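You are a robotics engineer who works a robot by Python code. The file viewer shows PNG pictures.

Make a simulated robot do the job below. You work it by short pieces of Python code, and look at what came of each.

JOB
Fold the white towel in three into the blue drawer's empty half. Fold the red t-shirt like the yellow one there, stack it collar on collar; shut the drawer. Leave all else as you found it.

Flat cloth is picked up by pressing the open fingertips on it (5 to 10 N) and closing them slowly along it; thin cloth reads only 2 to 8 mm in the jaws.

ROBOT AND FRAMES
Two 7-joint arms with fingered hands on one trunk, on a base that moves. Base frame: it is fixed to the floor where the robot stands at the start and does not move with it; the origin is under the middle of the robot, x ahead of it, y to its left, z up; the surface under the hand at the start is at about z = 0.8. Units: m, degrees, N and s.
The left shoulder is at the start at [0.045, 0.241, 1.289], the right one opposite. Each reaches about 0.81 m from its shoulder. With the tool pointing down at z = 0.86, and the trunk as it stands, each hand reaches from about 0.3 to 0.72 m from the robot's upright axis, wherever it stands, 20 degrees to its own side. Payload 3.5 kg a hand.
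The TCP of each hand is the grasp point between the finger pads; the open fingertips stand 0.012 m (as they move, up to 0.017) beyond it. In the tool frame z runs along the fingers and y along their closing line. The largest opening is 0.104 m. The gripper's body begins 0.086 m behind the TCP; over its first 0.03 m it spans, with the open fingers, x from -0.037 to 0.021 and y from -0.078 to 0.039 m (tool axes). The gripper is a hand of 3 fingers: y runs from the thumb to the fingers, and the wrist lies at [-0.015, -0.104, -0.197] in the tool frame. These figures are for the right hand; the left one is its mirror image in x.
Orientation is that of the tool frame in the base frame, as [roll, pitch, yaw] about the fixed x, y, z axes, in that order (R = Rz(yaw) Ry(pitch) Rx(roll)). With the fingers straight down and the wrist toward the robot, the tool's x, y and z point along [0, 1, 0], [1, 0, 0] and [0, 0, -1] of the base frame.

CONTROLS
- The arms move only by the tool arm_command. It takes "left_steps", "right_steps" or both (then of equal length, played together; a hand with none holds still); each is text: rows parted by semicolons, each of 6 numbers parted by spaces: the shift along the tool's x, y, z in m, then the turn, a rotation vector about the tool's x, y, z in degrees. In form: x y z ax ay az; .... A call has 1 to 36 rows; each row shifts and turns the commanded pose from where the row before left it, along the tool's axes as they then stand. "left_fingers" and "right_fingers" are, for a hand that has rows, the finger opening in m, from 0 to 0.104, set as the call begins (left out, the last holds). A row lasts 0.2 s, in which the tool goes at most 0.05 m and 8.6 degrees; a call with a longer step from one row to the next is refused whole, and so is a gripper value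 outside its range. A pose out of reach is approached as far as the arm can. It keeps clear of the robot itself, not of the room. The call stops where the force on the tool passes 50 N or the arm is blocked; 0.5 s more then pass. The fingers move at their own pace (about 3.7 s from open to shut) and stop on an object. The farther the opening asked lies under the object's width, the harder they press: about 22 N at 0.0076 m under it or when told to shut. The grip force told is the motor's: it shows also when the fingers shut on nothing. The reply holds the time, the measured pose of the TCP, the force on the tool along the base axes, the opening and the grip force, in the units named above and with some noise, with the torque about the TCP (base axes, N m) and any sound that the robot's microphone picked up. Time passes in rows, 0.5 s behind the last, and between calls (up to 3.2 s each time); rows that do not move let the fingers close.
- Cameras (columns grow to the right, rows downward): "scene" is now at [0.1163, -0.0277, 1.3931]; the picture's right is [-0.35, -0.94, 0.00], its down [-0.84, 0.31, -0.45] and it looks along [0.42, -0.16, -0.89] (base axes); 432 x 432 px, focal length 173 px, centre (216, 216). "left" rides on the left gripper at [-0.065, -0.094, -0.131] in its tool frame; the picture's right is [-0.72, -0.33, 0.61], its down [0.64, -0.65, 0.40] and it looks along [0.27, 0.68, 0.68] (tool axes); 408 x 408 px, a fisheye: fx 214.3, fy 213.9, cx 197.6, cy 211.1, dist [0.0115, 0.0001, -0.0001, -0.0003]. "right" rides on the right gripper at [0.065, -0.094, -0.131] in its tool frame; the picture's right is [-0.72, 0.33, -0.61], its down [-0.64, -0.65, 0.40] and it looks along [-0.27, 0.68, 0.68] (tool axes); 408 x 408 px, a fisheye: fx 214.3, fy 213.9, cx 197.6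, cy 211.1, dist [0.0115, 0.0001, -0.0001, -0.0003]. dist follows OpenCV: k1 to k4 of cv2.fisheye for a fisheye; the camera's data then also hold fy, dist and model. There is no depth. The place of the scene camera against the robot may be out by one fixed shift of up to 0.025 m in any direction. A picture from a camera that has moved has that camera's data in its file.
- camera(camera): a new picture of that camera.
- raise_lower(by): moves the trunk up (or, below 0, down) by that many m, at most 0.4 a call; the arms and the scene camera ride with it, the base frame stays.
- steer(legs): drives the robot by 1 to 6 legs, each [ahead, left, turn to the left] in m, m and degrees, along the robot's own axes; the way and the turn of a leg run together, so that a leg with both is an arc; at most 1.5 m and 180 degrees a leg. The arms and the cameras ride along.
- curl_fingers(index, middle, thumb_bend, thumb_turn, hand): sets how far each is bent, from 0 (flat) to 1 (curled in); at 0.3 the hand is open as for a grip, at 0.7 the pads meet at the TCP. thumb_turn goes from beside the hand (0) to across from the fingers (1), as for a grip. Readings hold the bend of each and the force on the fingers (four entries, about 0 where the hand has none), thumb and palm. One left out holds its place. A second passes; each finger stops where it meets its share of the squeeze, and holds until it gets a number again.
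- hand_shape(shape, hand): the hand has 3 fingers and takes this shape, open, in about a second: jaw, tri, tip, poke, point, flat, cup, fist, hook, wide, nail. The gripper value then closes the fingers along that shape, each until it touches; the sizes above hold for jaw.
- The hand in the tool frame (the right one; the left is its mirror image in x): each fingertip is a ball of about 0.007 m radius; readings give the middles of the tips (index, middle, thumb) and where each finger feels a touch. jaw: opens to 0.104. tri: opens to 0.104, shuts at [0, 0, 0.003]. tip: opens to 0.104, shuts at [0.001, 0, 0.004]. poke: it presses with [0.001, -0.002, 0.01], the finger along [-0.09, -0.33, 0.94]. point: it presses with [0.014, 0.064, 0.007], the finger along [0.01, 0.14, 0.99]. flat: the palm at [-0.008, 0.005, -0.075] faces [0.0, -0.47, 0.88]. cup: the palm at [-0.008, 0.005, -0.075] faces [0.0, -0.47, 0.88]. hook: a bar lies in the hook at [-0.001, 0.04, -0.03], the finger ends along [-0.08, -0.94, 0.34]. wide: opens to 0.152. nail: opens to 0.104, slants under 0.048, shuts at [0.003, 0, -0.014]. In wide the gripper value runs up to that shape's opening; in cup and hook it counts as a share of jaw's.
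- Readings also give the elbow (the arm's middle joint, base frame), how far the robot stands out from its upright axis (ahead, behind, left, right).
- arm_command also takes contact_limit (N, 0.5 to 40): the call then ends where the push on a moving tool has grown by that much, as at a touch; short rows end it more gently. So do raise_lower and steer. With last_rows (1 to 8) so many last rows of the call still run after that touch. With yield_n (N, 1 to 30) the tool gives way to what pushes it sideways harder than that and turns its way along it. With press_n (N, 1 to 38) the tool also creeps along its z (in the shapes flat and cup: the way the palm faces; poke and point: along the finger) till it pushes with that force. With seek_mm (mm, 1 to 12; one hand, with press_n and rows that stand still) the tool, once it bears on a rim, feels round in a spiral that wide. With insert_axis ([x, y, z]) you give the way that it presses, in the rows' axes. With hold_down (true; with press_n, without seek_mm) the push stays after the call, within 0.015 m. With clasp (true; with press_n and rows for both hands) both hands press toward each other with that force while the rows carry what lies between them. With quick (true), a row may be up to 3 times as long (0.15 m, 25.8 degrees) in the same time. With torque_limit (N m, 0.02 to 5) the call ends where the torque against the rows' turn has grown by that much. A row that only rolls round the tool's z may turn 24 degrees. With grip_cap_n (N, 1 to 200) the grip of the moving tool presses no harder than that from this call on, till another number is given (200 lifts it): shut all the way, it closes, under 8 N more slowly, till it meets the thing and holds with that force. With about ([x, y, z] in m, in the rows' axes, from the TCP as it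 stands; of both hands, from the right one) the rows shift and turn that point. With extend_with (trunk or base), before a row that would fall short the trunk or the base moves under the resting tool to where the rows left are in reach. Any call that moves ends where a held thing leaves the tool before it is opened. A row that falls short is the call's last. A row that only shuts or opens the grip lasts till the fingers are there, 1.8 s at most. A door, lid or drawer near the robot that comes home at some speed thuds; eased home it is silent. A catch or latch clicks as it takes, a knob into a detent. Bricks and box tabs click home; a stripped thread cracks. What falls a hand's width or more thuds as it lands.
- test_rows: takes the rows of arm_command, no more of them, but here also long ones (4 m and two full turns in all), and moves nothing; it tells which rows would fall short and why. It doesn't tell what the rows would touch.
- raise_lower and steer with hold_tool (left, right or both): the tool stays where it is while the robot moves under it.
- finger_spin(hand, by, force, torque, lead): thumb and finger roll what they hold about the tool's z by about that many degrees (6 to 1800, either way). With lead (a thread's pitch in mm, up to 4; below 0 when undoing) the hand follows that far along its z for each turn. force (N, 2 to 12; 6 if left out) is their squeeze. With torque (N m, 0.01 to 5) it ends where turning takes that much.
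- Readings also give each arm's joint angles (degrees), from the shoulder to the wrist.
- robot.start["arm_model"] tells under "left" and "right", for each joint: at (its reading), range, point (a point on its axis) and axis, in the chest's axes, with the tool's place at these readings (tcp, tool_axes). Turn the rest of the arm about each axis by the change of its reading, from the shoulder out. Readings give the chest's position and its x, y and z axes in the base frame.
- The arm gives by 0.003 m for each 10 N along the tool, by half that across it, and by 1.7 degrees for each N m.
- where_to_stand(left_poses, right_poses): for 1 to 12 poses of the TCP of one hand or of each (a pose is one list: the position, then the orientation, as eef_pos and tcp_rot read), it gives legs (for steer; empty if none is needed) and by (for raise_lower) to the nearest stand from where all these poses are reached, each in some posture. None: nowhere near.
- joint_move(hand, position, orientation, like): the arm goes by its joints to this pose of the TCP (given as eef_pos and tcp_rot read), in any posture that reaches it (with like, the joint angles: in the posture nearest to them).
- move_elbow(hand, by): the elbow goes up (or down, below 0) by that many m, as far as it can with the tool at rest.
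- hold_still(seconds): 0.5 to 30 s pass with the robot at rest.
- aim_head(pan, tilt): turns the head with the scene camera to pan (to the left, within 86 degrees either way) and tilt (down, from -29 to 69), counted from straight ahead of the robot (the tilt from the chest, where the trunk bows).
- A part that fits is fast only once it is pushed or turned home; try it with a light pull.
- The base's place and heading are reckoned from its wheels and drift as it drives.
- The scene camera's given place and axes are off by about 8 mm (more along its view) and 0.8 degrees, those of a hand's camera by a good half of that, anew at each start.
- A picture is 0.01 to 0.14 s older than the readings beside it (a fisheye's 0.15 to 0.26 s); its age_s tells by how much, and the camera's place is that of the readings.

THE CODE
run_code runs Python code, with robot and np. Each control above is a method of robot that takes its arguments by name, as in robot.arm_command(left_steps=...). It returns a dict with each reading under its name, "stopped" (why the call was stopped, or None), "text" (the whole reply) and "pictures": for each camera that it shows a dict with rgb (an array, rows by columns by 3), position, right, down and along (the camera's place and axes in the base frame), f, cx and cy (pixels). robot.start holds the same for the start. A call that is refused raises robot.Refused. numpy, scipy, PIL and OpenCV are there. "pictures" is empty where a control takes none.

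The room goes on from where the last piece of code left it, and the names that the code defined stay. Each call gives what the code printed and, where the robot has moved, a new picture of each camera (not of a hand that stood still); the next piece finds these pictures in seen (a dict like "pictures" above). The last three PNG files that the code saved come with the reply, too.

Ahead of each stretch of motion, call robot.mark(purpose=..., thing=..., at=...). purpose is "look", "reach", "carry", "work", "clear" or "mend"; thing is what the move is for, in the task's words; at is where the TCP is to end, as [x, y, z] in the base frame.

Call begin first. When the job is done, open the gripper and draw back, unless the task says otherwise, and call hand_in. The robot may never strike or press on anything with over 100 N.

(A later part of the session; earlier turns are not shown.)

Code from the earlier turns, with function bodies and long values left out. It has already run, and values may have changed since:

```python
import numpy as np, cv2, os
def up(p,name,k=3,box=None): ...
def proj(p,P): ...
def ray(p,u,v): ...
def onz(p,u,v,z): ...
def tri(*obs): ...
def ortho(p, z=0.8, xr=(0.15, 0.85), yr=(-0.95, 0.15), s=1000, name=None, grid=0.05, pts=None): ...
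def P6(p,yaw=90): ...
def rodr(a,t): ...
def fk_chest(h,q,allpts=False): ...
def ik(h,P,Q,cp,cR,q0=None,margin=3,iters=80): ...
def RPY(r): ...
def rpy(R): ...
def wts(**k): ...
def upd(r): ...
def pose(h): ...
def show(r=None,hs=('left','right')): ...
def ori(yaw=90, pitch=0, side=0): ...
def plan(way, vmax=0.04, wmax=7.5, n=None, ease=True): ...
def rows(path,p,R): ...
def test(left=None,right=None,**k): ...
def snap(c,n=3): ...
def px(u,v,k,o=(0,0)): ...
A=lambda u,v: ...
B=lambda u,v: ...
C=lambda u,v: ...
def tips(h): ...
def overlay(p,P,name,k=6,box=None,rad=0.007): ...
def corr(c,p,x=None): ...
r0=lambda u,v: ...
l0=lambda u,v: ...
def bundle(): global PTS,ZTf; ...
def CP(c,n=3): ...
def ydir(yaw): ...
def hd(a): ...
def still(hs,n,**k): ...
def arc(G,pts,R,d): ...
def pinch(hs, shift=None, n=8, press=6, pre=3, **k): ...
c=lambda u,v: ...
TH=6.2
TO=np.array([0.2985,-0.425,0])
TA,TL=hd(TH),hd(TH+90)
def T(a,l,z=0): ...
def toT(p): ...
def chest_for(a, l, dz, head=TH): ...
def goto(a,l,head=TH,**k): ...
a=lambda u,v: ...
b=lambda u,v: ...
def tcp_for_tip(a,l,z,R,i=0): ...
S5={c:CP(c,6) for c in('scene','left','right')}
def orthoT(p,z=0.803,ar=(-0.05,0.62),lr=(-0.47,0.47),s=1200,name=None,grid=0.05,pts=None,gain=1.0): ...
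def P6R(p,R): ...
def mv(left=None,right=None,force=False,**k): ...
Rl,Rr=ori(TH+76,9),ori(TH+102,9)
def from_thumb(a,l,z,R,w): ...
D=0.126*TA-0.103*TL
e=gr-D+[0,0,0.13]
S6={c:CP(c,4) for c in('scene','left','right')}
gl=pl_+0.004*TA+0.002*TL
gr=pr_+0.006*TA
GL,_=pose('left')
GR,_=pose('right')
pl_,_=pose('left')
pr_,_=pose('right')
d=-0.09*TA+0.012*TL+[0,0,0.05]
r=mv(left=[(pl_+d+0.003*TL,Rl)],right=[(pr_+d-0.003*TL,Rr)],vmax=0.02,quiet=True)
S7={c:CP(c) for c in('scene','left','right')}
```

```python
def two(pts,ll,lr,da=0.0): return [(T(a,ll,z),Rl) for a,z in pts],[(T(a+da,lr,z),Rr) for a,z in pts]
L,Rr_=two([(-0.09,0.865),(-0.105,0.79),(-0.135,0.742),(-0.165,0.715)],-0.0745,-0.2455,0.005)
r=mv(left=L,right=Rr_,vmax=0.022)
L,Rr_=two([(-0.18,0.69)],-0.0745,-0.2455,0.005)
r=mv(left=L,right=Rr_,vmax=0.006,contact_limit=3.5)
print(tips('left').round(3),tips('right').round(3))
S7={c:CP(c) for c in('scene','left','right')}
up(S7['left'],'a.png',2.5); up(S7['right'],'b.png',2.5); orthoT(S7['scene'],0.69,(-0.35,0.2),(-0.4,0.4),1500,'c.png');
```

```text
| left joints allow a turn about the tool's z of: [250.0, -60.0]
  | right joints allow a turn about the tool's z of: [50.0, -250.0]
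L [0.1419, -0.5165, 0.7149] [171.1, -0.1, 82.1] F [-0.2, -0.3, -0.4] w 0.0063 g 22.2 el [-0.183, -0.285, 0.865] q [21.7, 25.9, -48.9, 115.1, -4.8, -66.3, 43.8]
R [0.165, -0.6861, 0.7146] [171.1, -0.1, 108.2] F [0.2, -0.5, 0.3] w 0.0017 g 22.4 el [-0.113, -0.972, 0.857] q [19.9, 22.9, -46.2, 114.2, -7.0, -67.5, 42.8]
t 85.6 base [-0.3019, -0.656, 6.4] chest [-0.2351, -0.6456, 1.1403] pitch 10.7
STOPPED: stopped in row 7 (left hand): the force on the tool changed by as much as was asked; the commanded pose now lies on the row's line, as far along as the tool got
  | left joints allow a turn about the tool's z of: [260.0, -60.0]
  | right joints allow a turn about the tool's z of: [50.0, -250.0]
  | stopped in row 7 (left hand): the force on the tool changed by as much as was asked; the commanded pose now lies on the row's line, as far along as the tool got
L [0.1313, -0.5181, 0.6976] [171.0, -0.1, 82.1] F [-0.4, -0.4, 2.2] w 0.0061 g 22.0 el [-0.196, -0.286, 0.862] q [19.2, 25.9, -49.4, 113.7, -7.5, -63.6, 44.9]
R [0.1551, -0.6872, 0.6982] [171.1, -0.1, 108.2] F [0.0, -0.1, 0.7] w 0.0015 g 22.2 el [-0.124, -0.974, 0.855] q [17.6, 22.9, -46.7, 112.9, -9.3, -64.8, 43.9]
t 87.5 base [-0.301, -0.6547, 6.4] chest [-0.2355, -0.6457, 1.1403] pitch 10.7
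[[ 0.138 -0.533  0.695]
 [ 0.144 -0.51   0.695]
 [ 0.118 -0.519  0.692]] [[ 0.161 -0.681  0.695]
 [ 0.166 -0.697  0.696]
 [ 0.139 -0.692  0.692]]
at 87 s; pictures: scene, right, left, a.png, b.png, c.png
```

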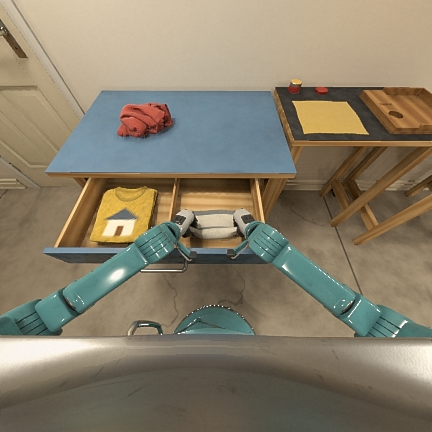

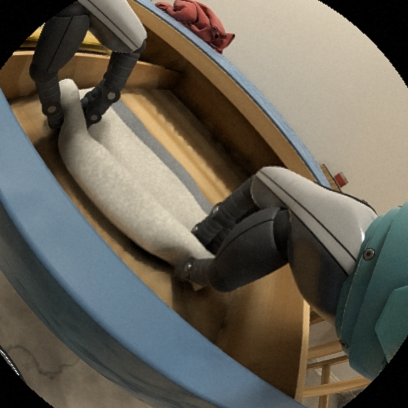

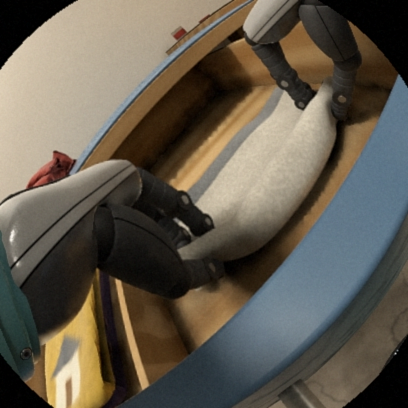

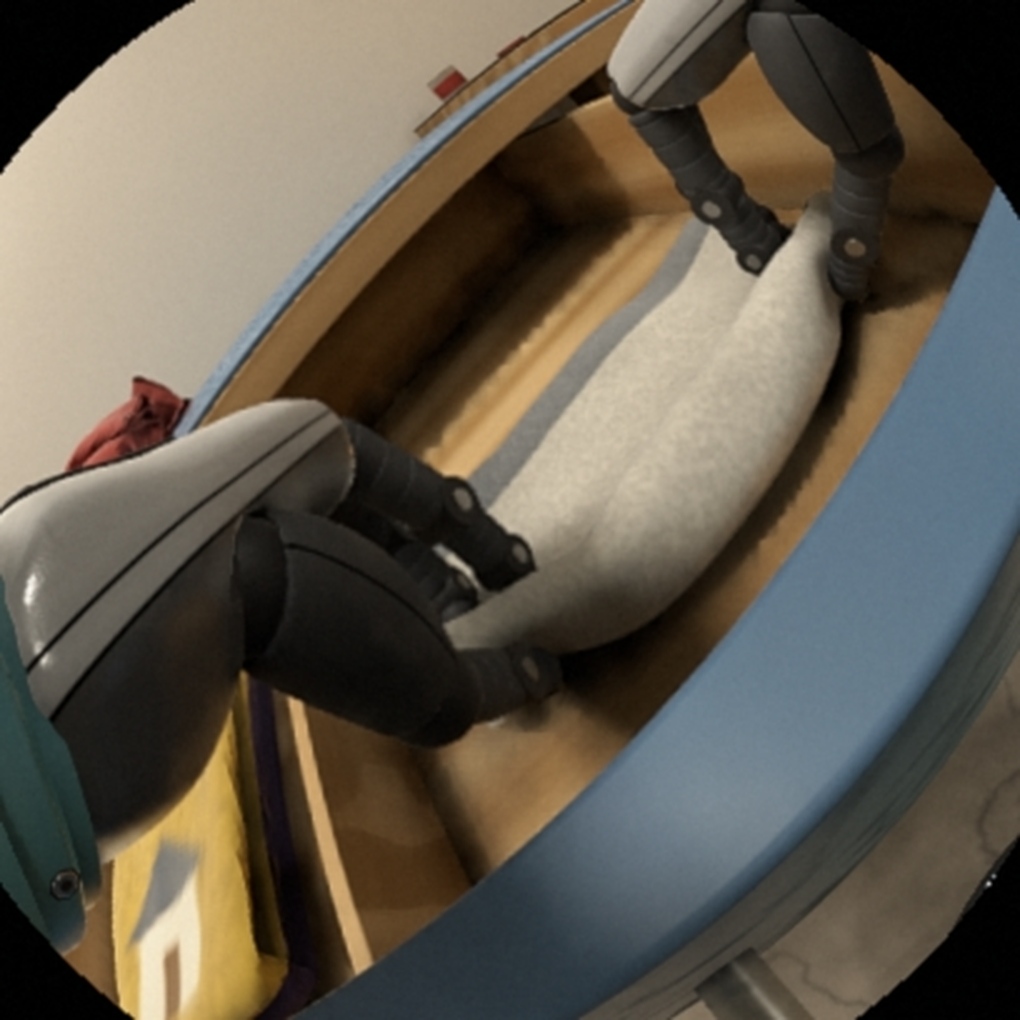

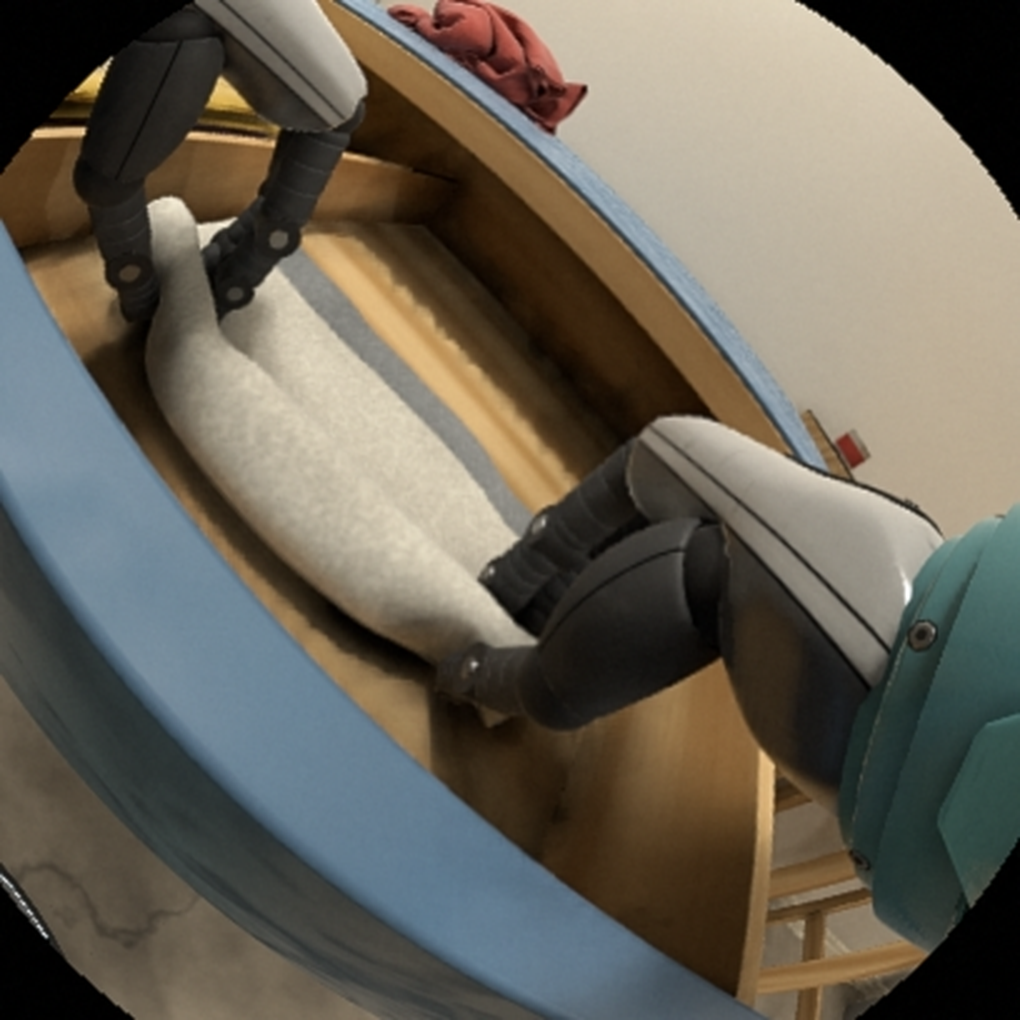

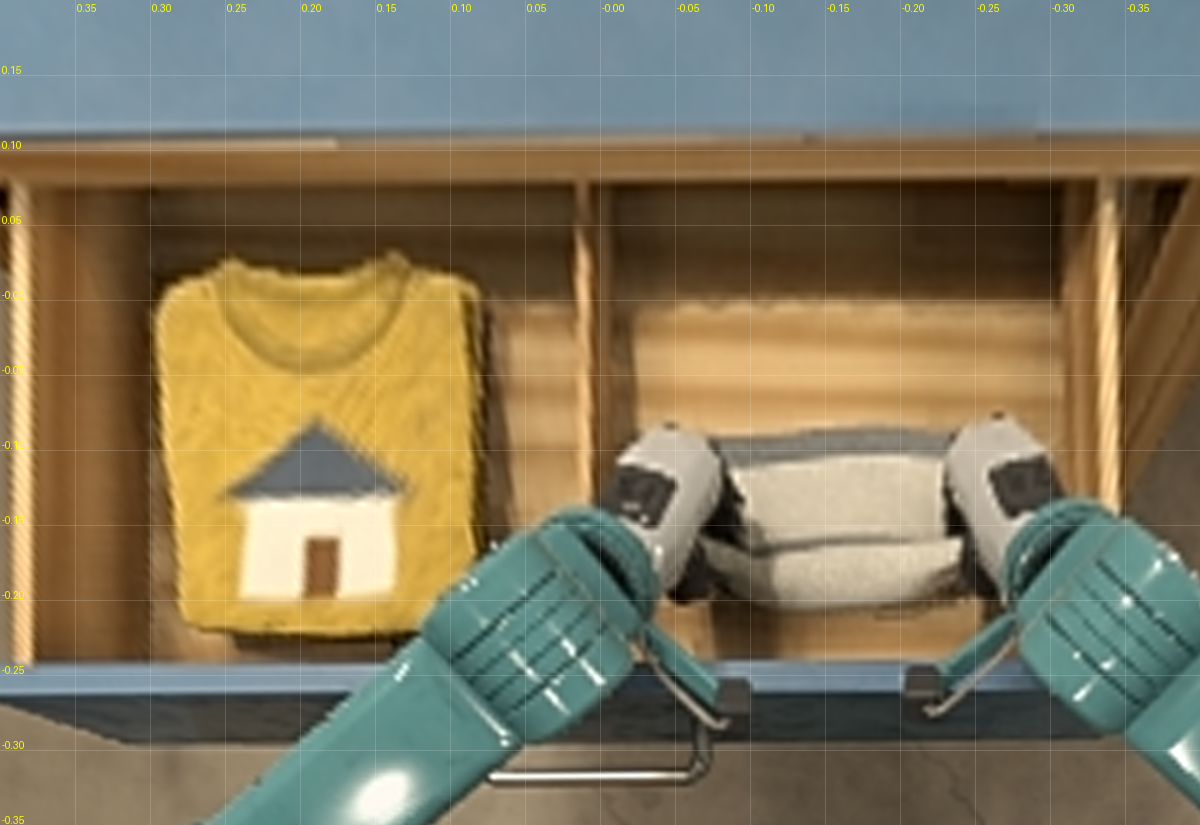

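```python
robot.mark(purpose='clear',thing='white towel',at=[float(v) for v in T(-0.15,-0.25,0.82)])
pl_,_=pose('left'); pr_,_=pose('right')
r=mv(left=[(pl_+[0,0,0.002],Rl)],right=[(pr_+[0,0,0.002],Rr)],n=9,ease=False,lf=0.065,rf=0.065,quiet=True)
r=mv(left=[(pl_+[0,0,0.04],Rl),(pl_+0.02*TA+[0,0,0.13],Rl)],right=[(pr_+[0,0,0.04],Rr),(pr_+0.02*TA+[0,0,0.13],Rr)],vmax=0.025)
S7={c:CP(c) for c in('scene','left','right')}
up(S7['left'],'a.png',2.5); up(S7['right'],'b.png',2.5); orthoT(S7['scene'],0.695,(-0.35,0.2),(-0.4,0.4),1500,'c.png');
```

```text
| left joints allow a turn about the tool's z of: [240.0, -60.0]
  | right joints allow a turn about the tool's z of: [60.0, -240.0]
L [0.1509, -0.5165, 0.8277] [171.1, 0.2, 82.4] F [-0.5, -0.2, -0.6] w 0.0648 g 0.0 el [-0.135, -0.29, 0.877] q [31.3, 23.5, -43.8, 128.7, 5.3, -87.7, 38.7]
R [0.1756, -0.6837, 0.8281] [171.2, -0.1, 108.2] F [0.0, -0.7, -0.2] w 0.0654 g 0.1 el [-0.065, -0.953, 0.869] q [29.8, 19.7, -41.4, 127.4, 2.3, -89.4, 36.7]
t 92.2 base [-0.3009, -0.6547, 6.4] chest [-0.2349, -0.6456, 1.14] pitch 10.7
at 92 s; pictures: scene, right, left, a.png, b.png, c.png
```

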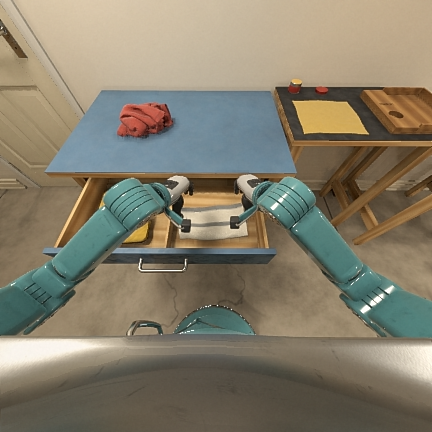

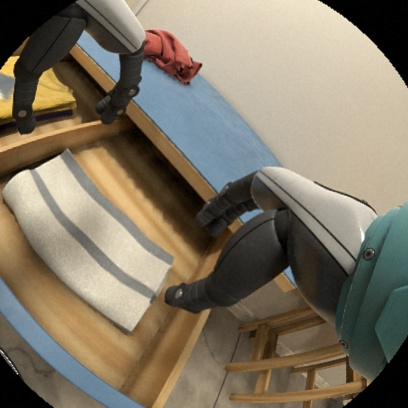

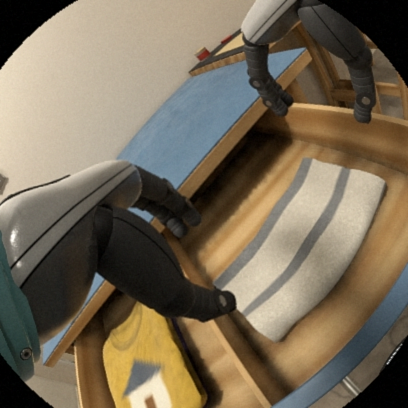

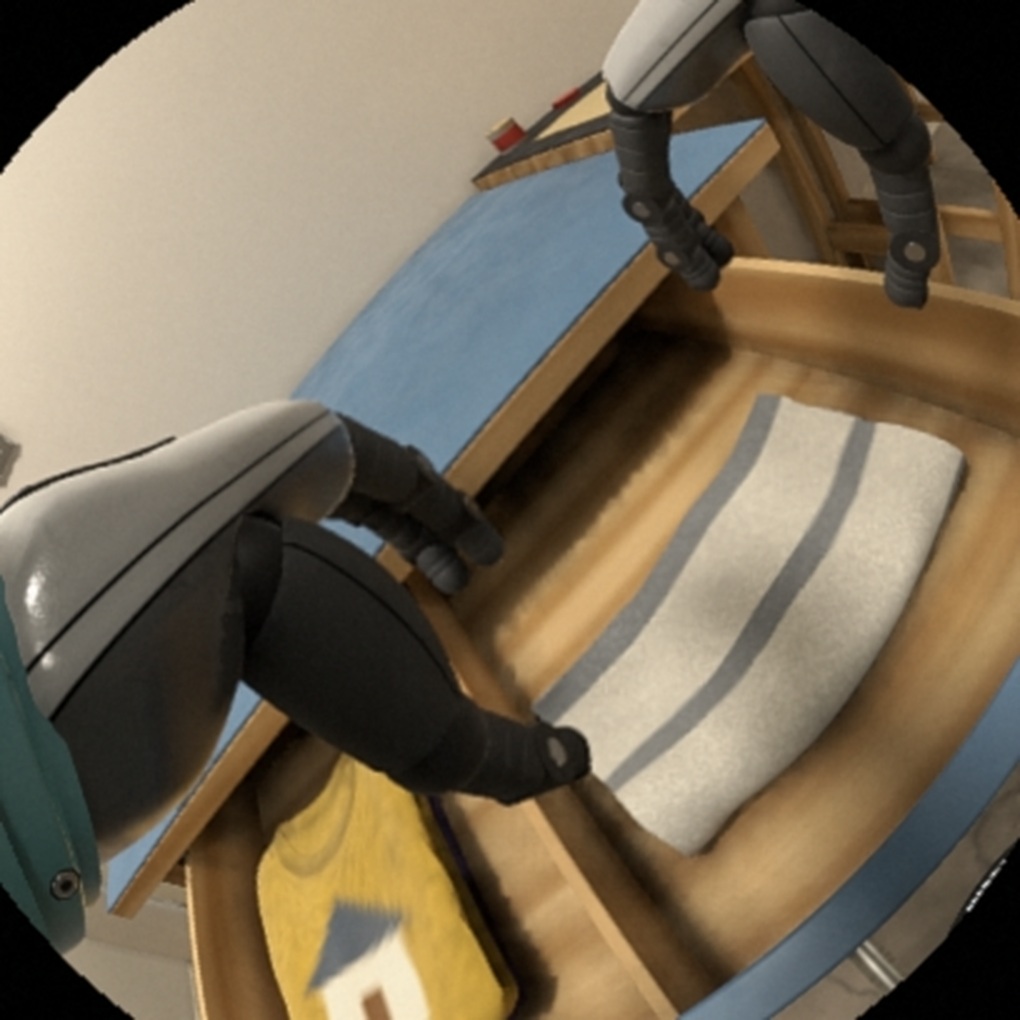

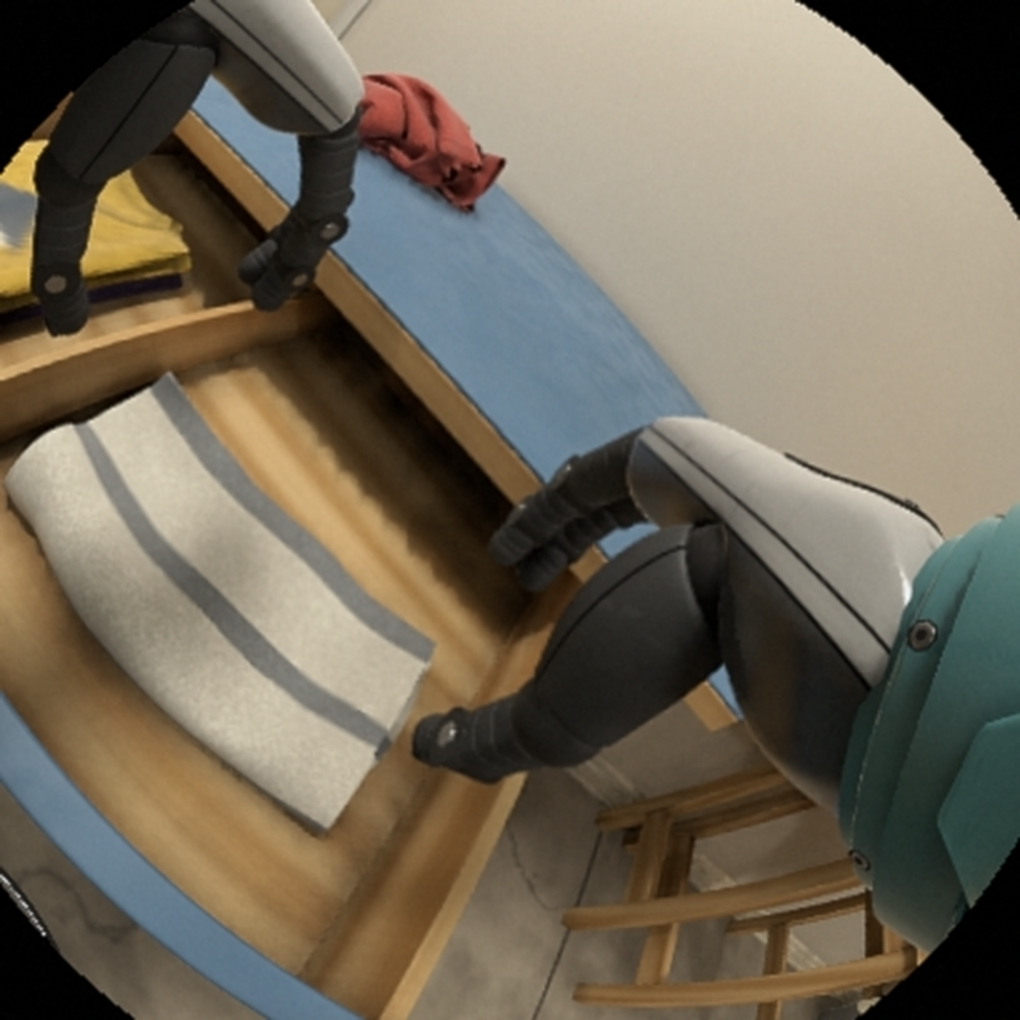

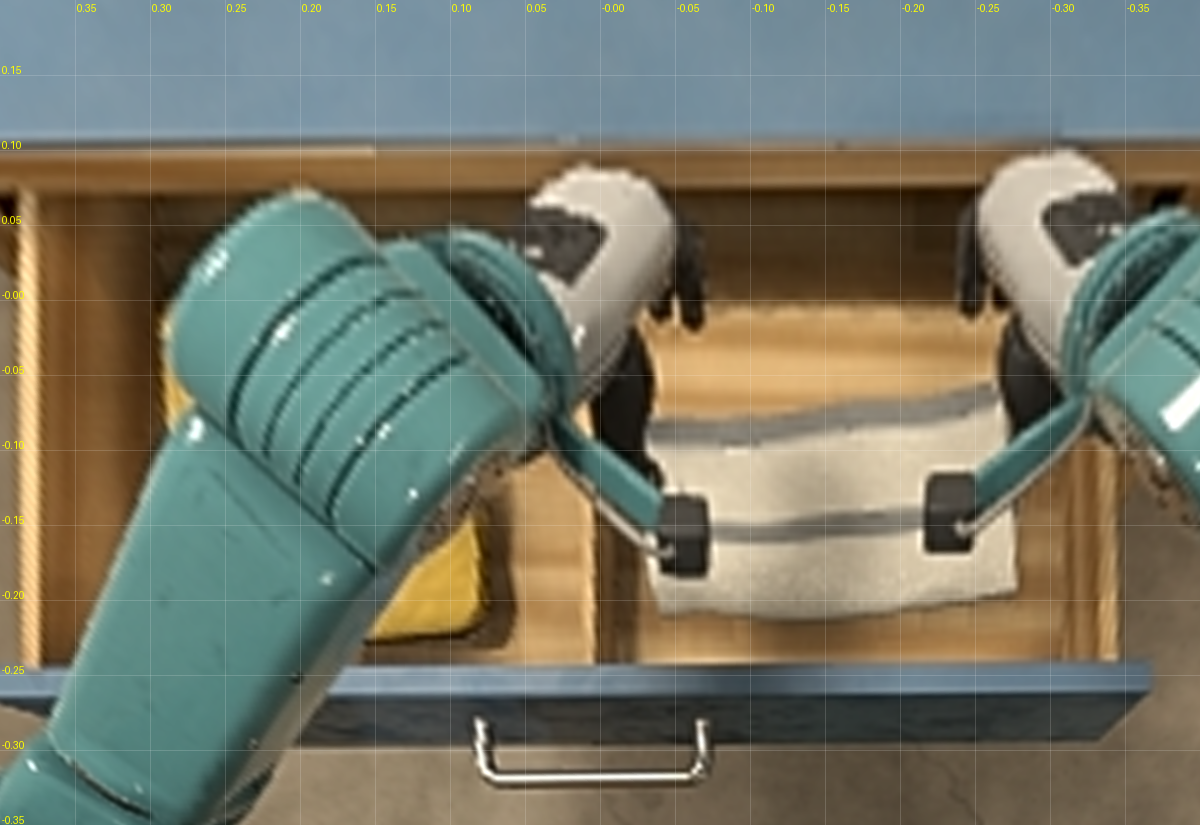

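```python
from scipy.ndimage import gaussian_filter, uniform_filter
def snapf(c,n=8):
    ps=[robot.camera(camera=c)['pictures'][c] for _ in range(n)]
    p=dict(ps[-1]); p['rgb']=np.mean([q['rgb'] for q in ps],0).astype(np.float32)
    for k in('position','right','down','along'): p[k]=np.mean([q[k] for q in ps],0)
    return corr(c,p)
def sweep(ps,zs,ar,lr,s=800,win=6):
    best=None; C=[]
    for z in zs:
        ims=[]
        for p in ps:
            g=orthoT(p,z,ar,lr,s).astype(np.float32).mean(2); g=g-gaussian_filter(g,3); ims.append(g)
        c=0;k=0
        for i in range(len(ims)):
            for j in range(i):
                a,b=ims[i],ims[j]; c=c+gaussian_filter(a*b,win)/np.sqrt(gaussian_filter(a*a,win)*gaussian_filter(b*b,win)+1e-3); k+=1
        C.append(c/k)
    C=np.array(C); return np.array(zs)[C.argmax(0)],C.max(0)
F={c:snapf(c) for c in('left','right')}
ar,lr=(-0.26,-0.02),(-0.32,0.0)
Zm,Cm=sweep([F['left'],F['right']],np.arange(0.68,0.74,0.001),ar,lr)
for a in np.arange(-0.06,-0.225,-0.015):
    print('%.3f'%a,' '.join('%3.0f%s'%((Zm[int((ar[1]-a)*800),int((lr[1]-l)*800)]-0.684)*1000,'?' if Cm[int((ar[1]-a)*800),int((lr[1]-l)*800)]<0.35 else ' ') for l in np.arange(-0.04,-0.29,-0.02)))
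up(S7['left'],'a.png',5,(190,130,408,360)); up(S7['right'],'b.png',5,(0,50,200,350))
```

```text
-0.060  -4    1   32   20   15   18   29   32   34   22   26   13   10 
-0.075   4    2   -4   45    6   35   22   45   43   25   23   12    9 
-0.090  11   -2   -4   11   19   24   27    1   43   29   23    4    5 
-0.105  21   -3    0   26   33   32   35   32   55   33   30    6    5 
-0.120  26   27   -4   31   43   38   44   55   55   46   18   10   38 
-0.135  -1   -4   -4   47   55   23   55   35   34   31   24   15    6 
-0.150   8   -4   -4   -4   34   37   52   55   51   34   27   12    8 
-0.165  13   -4   -4   -4?  43   46   55   55   47   39   28   11    9 
-0.180   9   13?  13?  16?  47   55   55   55   53   47   25   14    8 
-0.195   6   16?  40?  50?  53?  55   55   31   34   40   41   25   51 
-0.210  13   30?  33?  -4?  -4?  40?  55   49   46   54   46   30    6?
-0.225  17?  44?  -4?  -4?  -1?  34   55   52   49   55   52   18?  49?
at 92 s; pictures: a.png, b.png
```

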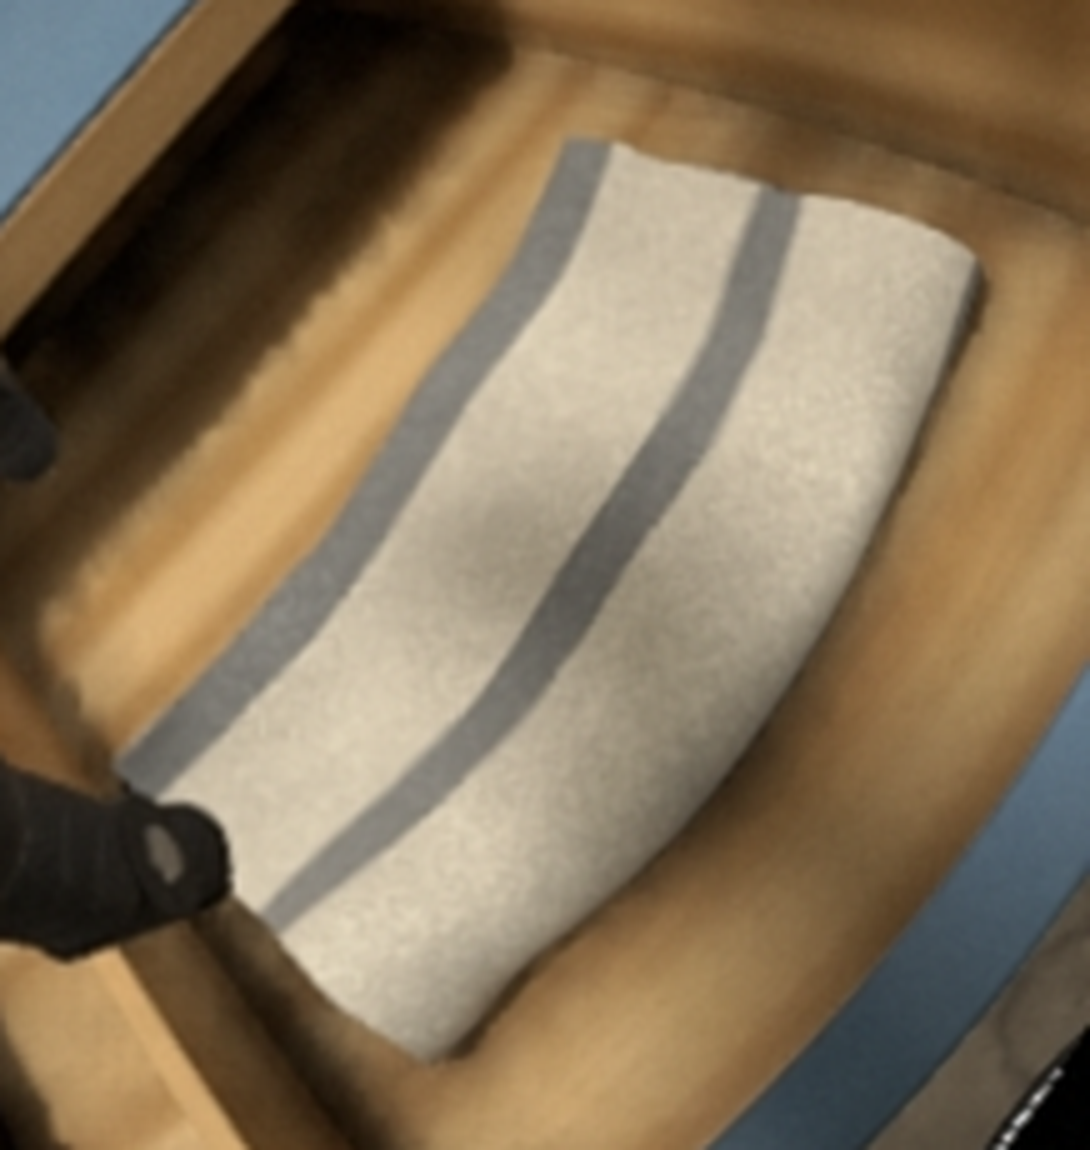

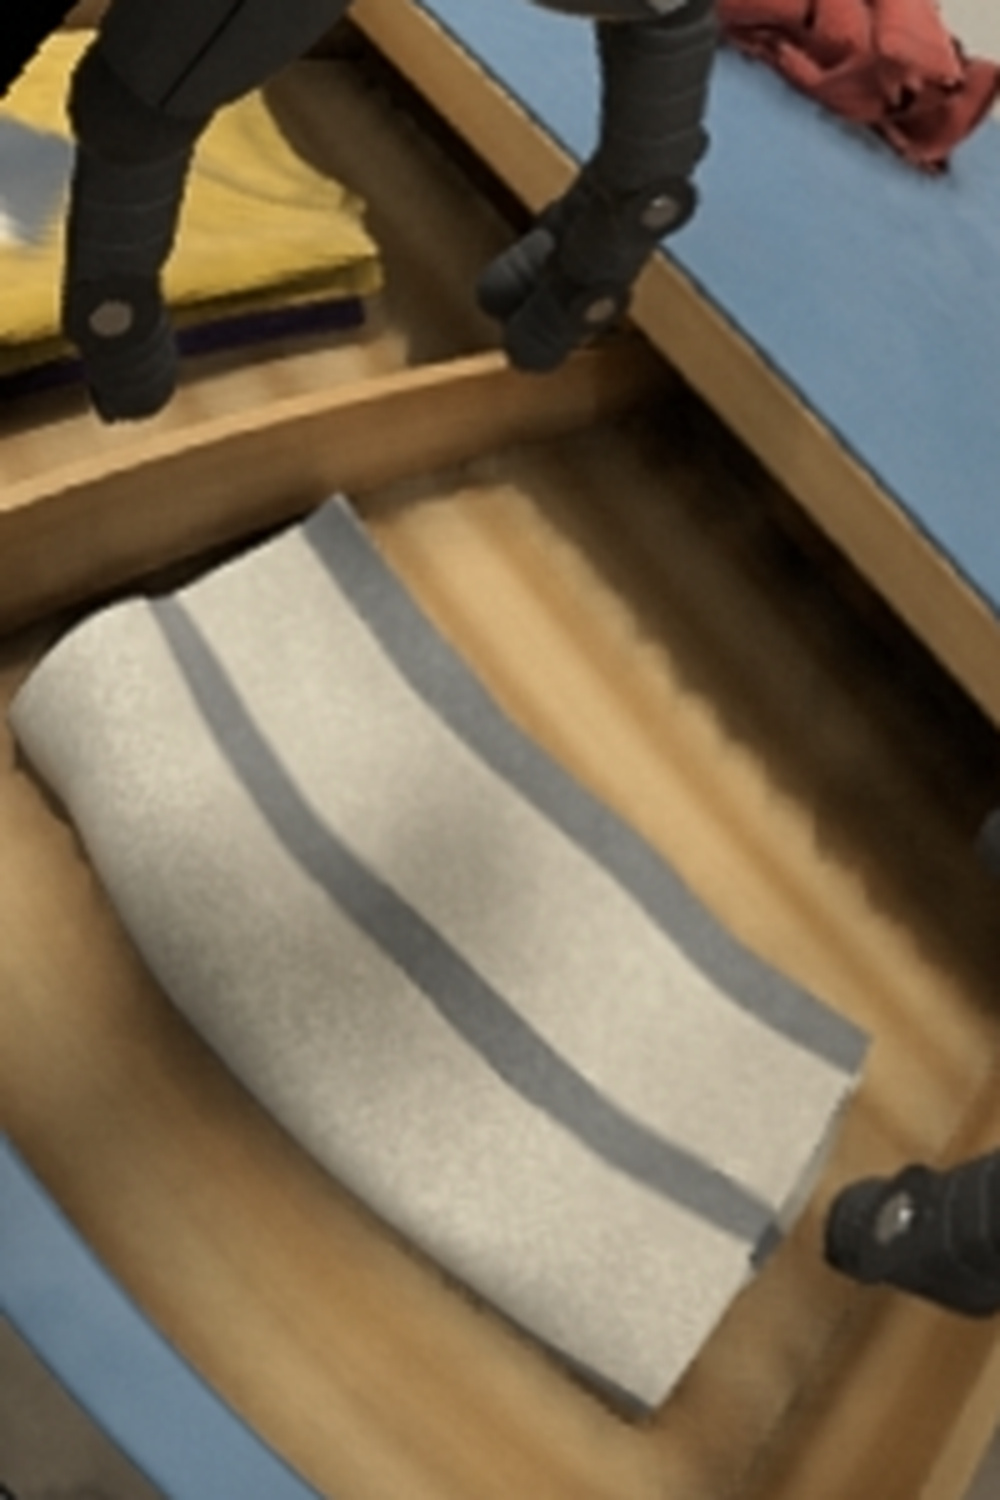

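```python
def onl(p,u,v,l):
    d=ray(p,u,v); o=np.asarray(p['position']); t=(l-(o-TO)@TL)/(d@TL); X=o+d*t; return toT(X),round(X[2],3)
def triT(*o):
    X,e=tri(*o); return toT(X),round(X[2],3),[x.tolist() for x in e]
a=lambda u,v:(S7['left'],*px(u,v,5,(190,130))); b=lambda u,v:(S7['right'],*px(u,v,5,(0,50)))
print('FR',triT(a(568,140),b(870,1038)),'NR',triT(a(978,262),b(650,1410)),'midR',triT(a(782,190),b(765,1240)))
print('FL',triT(a(117,768),b(337,492)),'NL',triT(a(425,1058),b(10,712)),'midL',triT(a(273,925),b(160,598)))
for u,v in[(337,492),(250,555),(160,598),(100,612),(50,652),(10,712)]: print(onl(*b(u,v),-0.036))
for u,v in[(568,140),(680,168),(782,190),(860,202),(930,228),(978,262)]: print(onl(*a(u,v),-0.274))
# yellow stack: far right corner from the right hand camera and the scene camera
up(S7['right'],'a.png',10,(0,50,100,140)); up(S5['scene'],'b.png',10,(80,190,170,260))
```

```text
FR (array([-0.05 , -0.265]), np.float64(0.695), [[-0.3, -0.2], [-0.2, 0.2]]) NR (array([-0.187, -0.282]), np.float64(0.686), [[-0.9, -0.6], [-0.8, 0.8]]) midR (array([-0.124, -0.28 ]), np.float64(0.686), [[0.1, 0.1], [0.1, -0.1]])
FL (array([-0.078, -0.023]), np.float64(0.7), [[-0.6, -0.6], [-0.6, 0.5]]) NL (array([-0.199, -0.036]), np.float64(0.678), [[-0.6, -0.6], [-0.6, 0.4]]) midL (array([-0.145, -0.029]), np.float64(0.688), [[-0.7, -0.7], [-0.8, 0.6]])
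(array([-0.092, -0.036]), np.float64(0.719))
(array([-0.119, -0.036]), np.float64(0.703))
(array([-0.15 , -0.036]), np.float64(0.699))
(array([-0.17 , -0.036]), np.float64(0.704))
(array([-0.185, -0.036]), np.float64(0.696))
(array([-0.198, -0.036]), np.float64(0.678))
(array([-0.038, -0.274]), np.float64(0.681))
(array([-0.088, -0.274]), np.float64(0.687))
(array([-0.129, -0.274]), np.float64(0.695))
(array([-0.156, -0.274]), np.float64(0.702))
(array([-0.178, -0.274]), np.float64(0.703))
(array([-0.193, -0.274]), np.float64(0.697))
at 92 s; pictures: a.png, b.png
```

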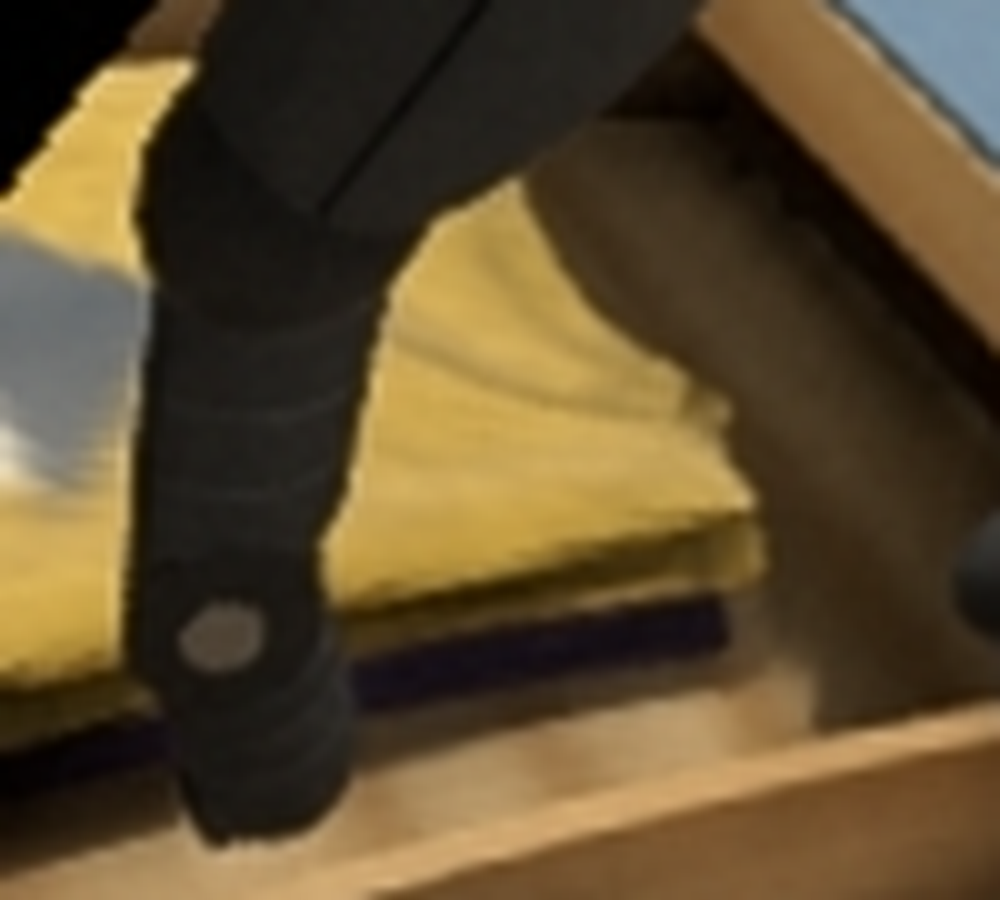

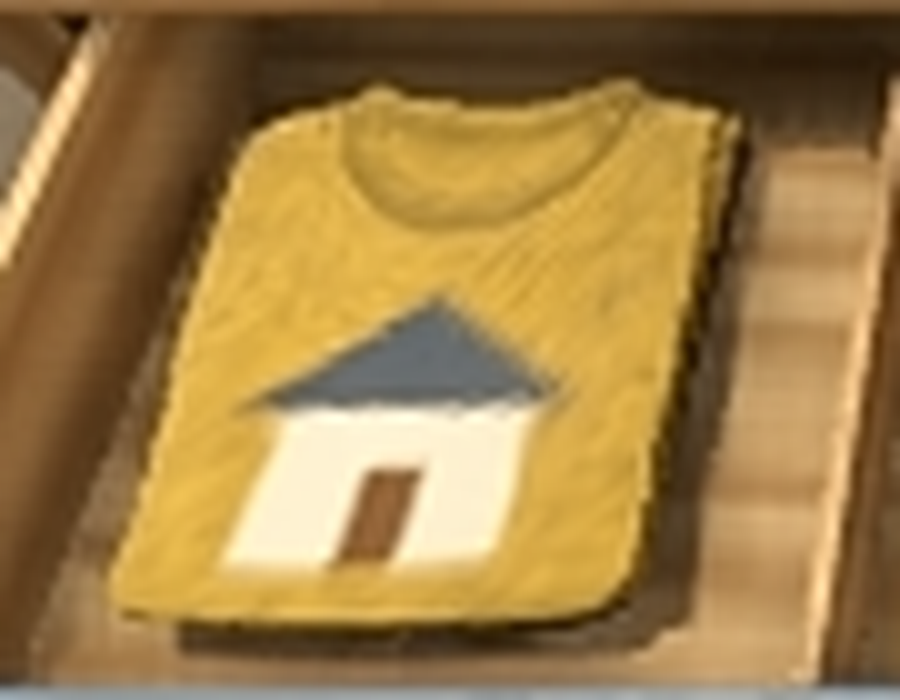

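```python
robot.mark(purpose='work',thing='white towel, smooth it flat',at=[float(v) for v in T(-0.172,-0.07,0.705)])
Rp=ori(TH+80,4)
r=mv(left=[(T(-0.17,-0.07,0.76),Rp),(T(-0.172,-0.068,0.728),Rp)],lf=0.012,n=9,quiet=True)
r=mv(left=[(T(-0.174,-0.068,0.70),Rp)],vmax=0.006,contact_limit=3); print(tips('left').round(3))
S8={c:CP(c) for c in('left','right')}
up(S8['left'],'a.png',4,(130,100,408,360)); up(S8['right'],'b.png',5,(0,50,200,350))
```

```text
| left joints allow a turn about the tool's z of: [240.0, -60.0]
L [0.1331, -0.5115, 0.7005] [175.7, 0.1, 86.4] F [-0.7, -0.5, 1.3] w 0.0106 g 0.1 el [-0.184, -0.294, 0.86] q [21.2, 23.9, -48.0, 113.4, -4.2, -71.0, 45.1]
t 96.3 base [-0.3009, -0.6547, 6.4] chest [-0.2351, -0.6456, 1.1402] pitch 10.7
[[ 0.146 -0.519  0.698]
 [ 0.147 -0.502  0.697]
 [ 0.119 -0.511  0.697]]
at 96 s; pictures: scene, left, a.png, b.png
```

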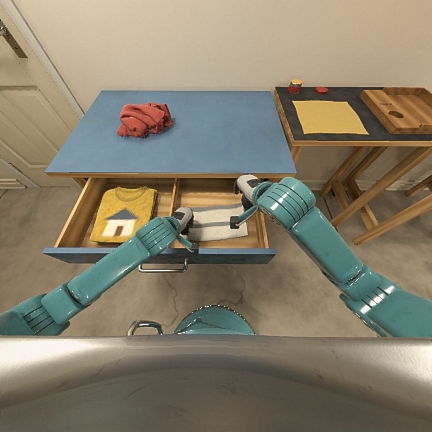

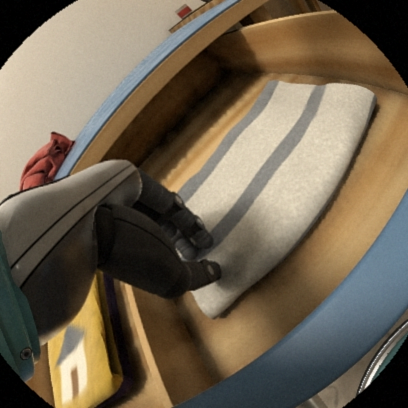

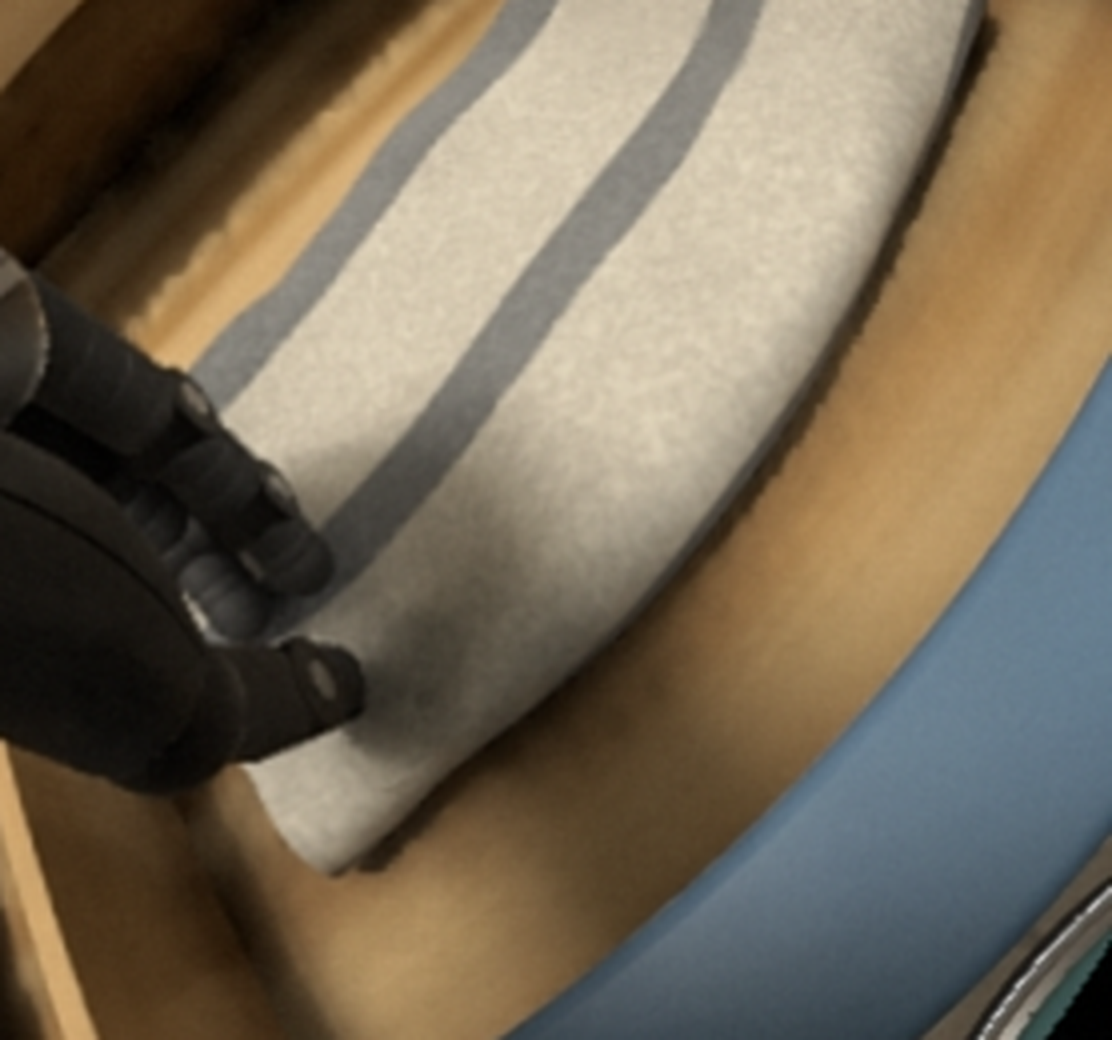

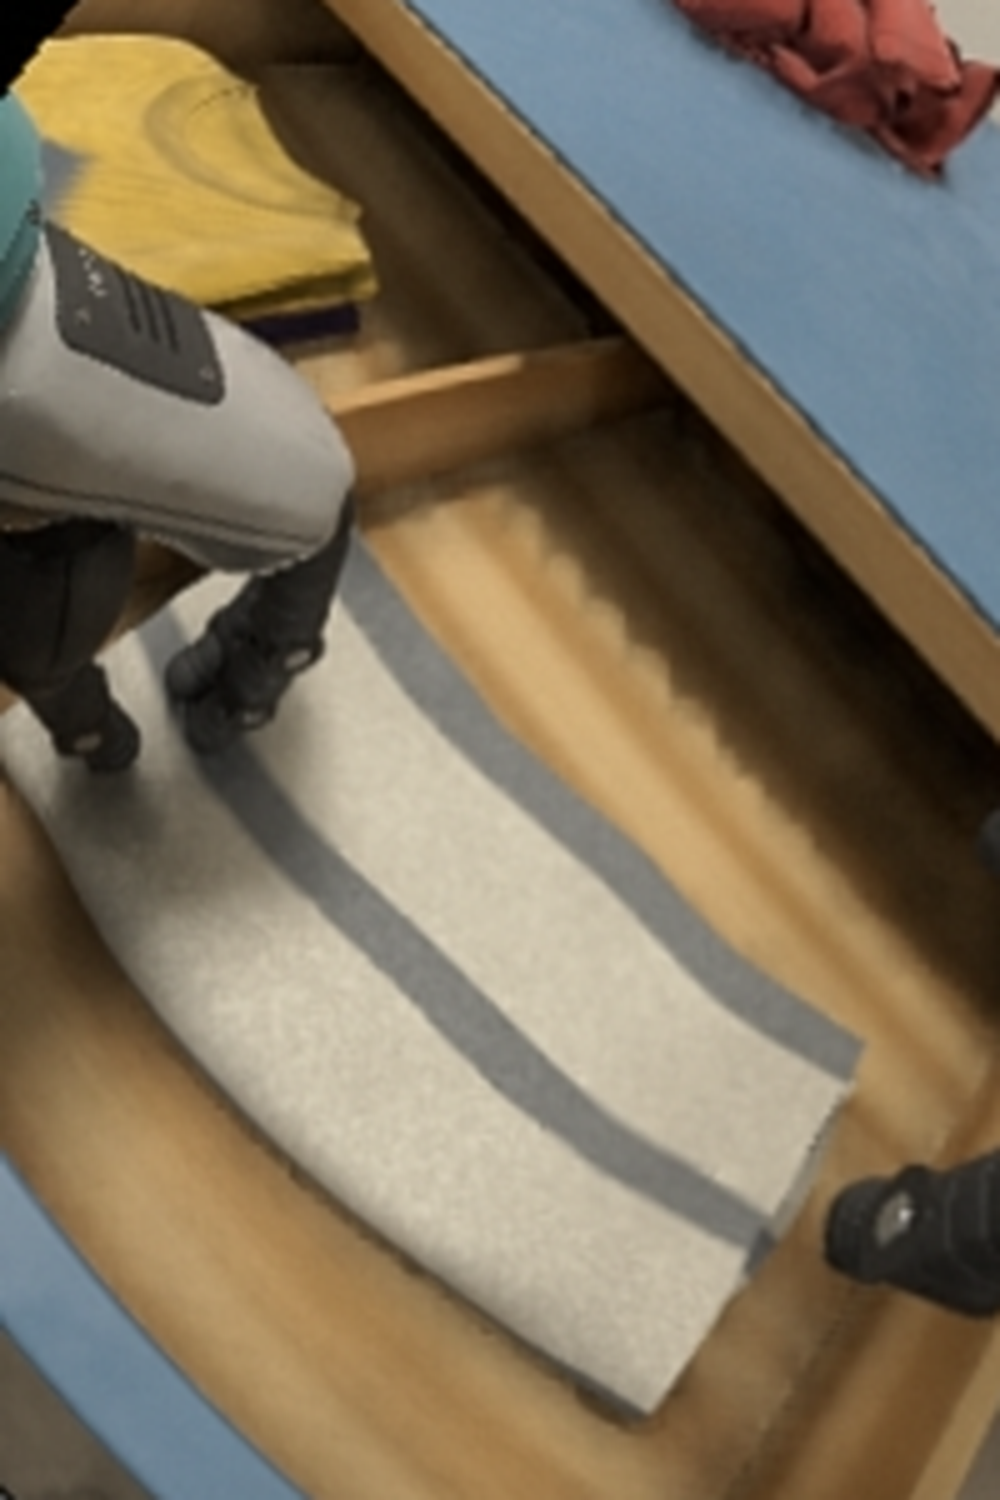

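```python
pl_,R_=pose('left')
r=mv(left=[(pl_-0.004*TA-[0,0,0.001],R_)],lf=0.032,n=4,ease=False,quiet=True)
robot.mark(purpose='clear',thing='white towel',at=[float(v) for v in pl_+[0,0,0.15]])
r=upd(robot.raise_lower(by=0.15)); show(r)
S8={c:CP(c,4) for c in('scene','left','right')}
up(S8['left'],'a.png',4,(130,100,408,400)); up(S8['right'],'b.png',5,(0,50,200,350)); orthoT(S8['scene'],0.695,(-0.35,0.2),(-0.4,0.4),1500,'c.png');
```

```text
STOPPED: the held thing left the tool; the commanded pose is now the measured one
  | stopped: the held thing left the tool; the commanded pose is now the measured one
L [0.1303, -0.5122, 0.7326] [175.7, 0.2, 86.4] F [0.0, -0.2, -0.1] w 0.0308 g 0.0 el [-0.202, -0.313, 0.88] q [16.9, 20.2, -42.7, 113.1, -4.6, -71.1, 39.1]
R [0.1762, -0.6837, 0.8618] [170.7, 0.0, 108.2] F [0.7, -0.6, -0.4] w 0.0654 g 0.0 el [-0.077, -0.94, 0.892] q [27.4, 16.6, -38.2, 126.3, 1.5, -89.4, 32.6]
t 98.7 base [-0.3007, -0.6547, 6.4] chest [-0.2439, -0.6465, 1.1676] pitch 9.2
at 99 s; pictures: scene, right, left, a.png, b.png, c.png
```

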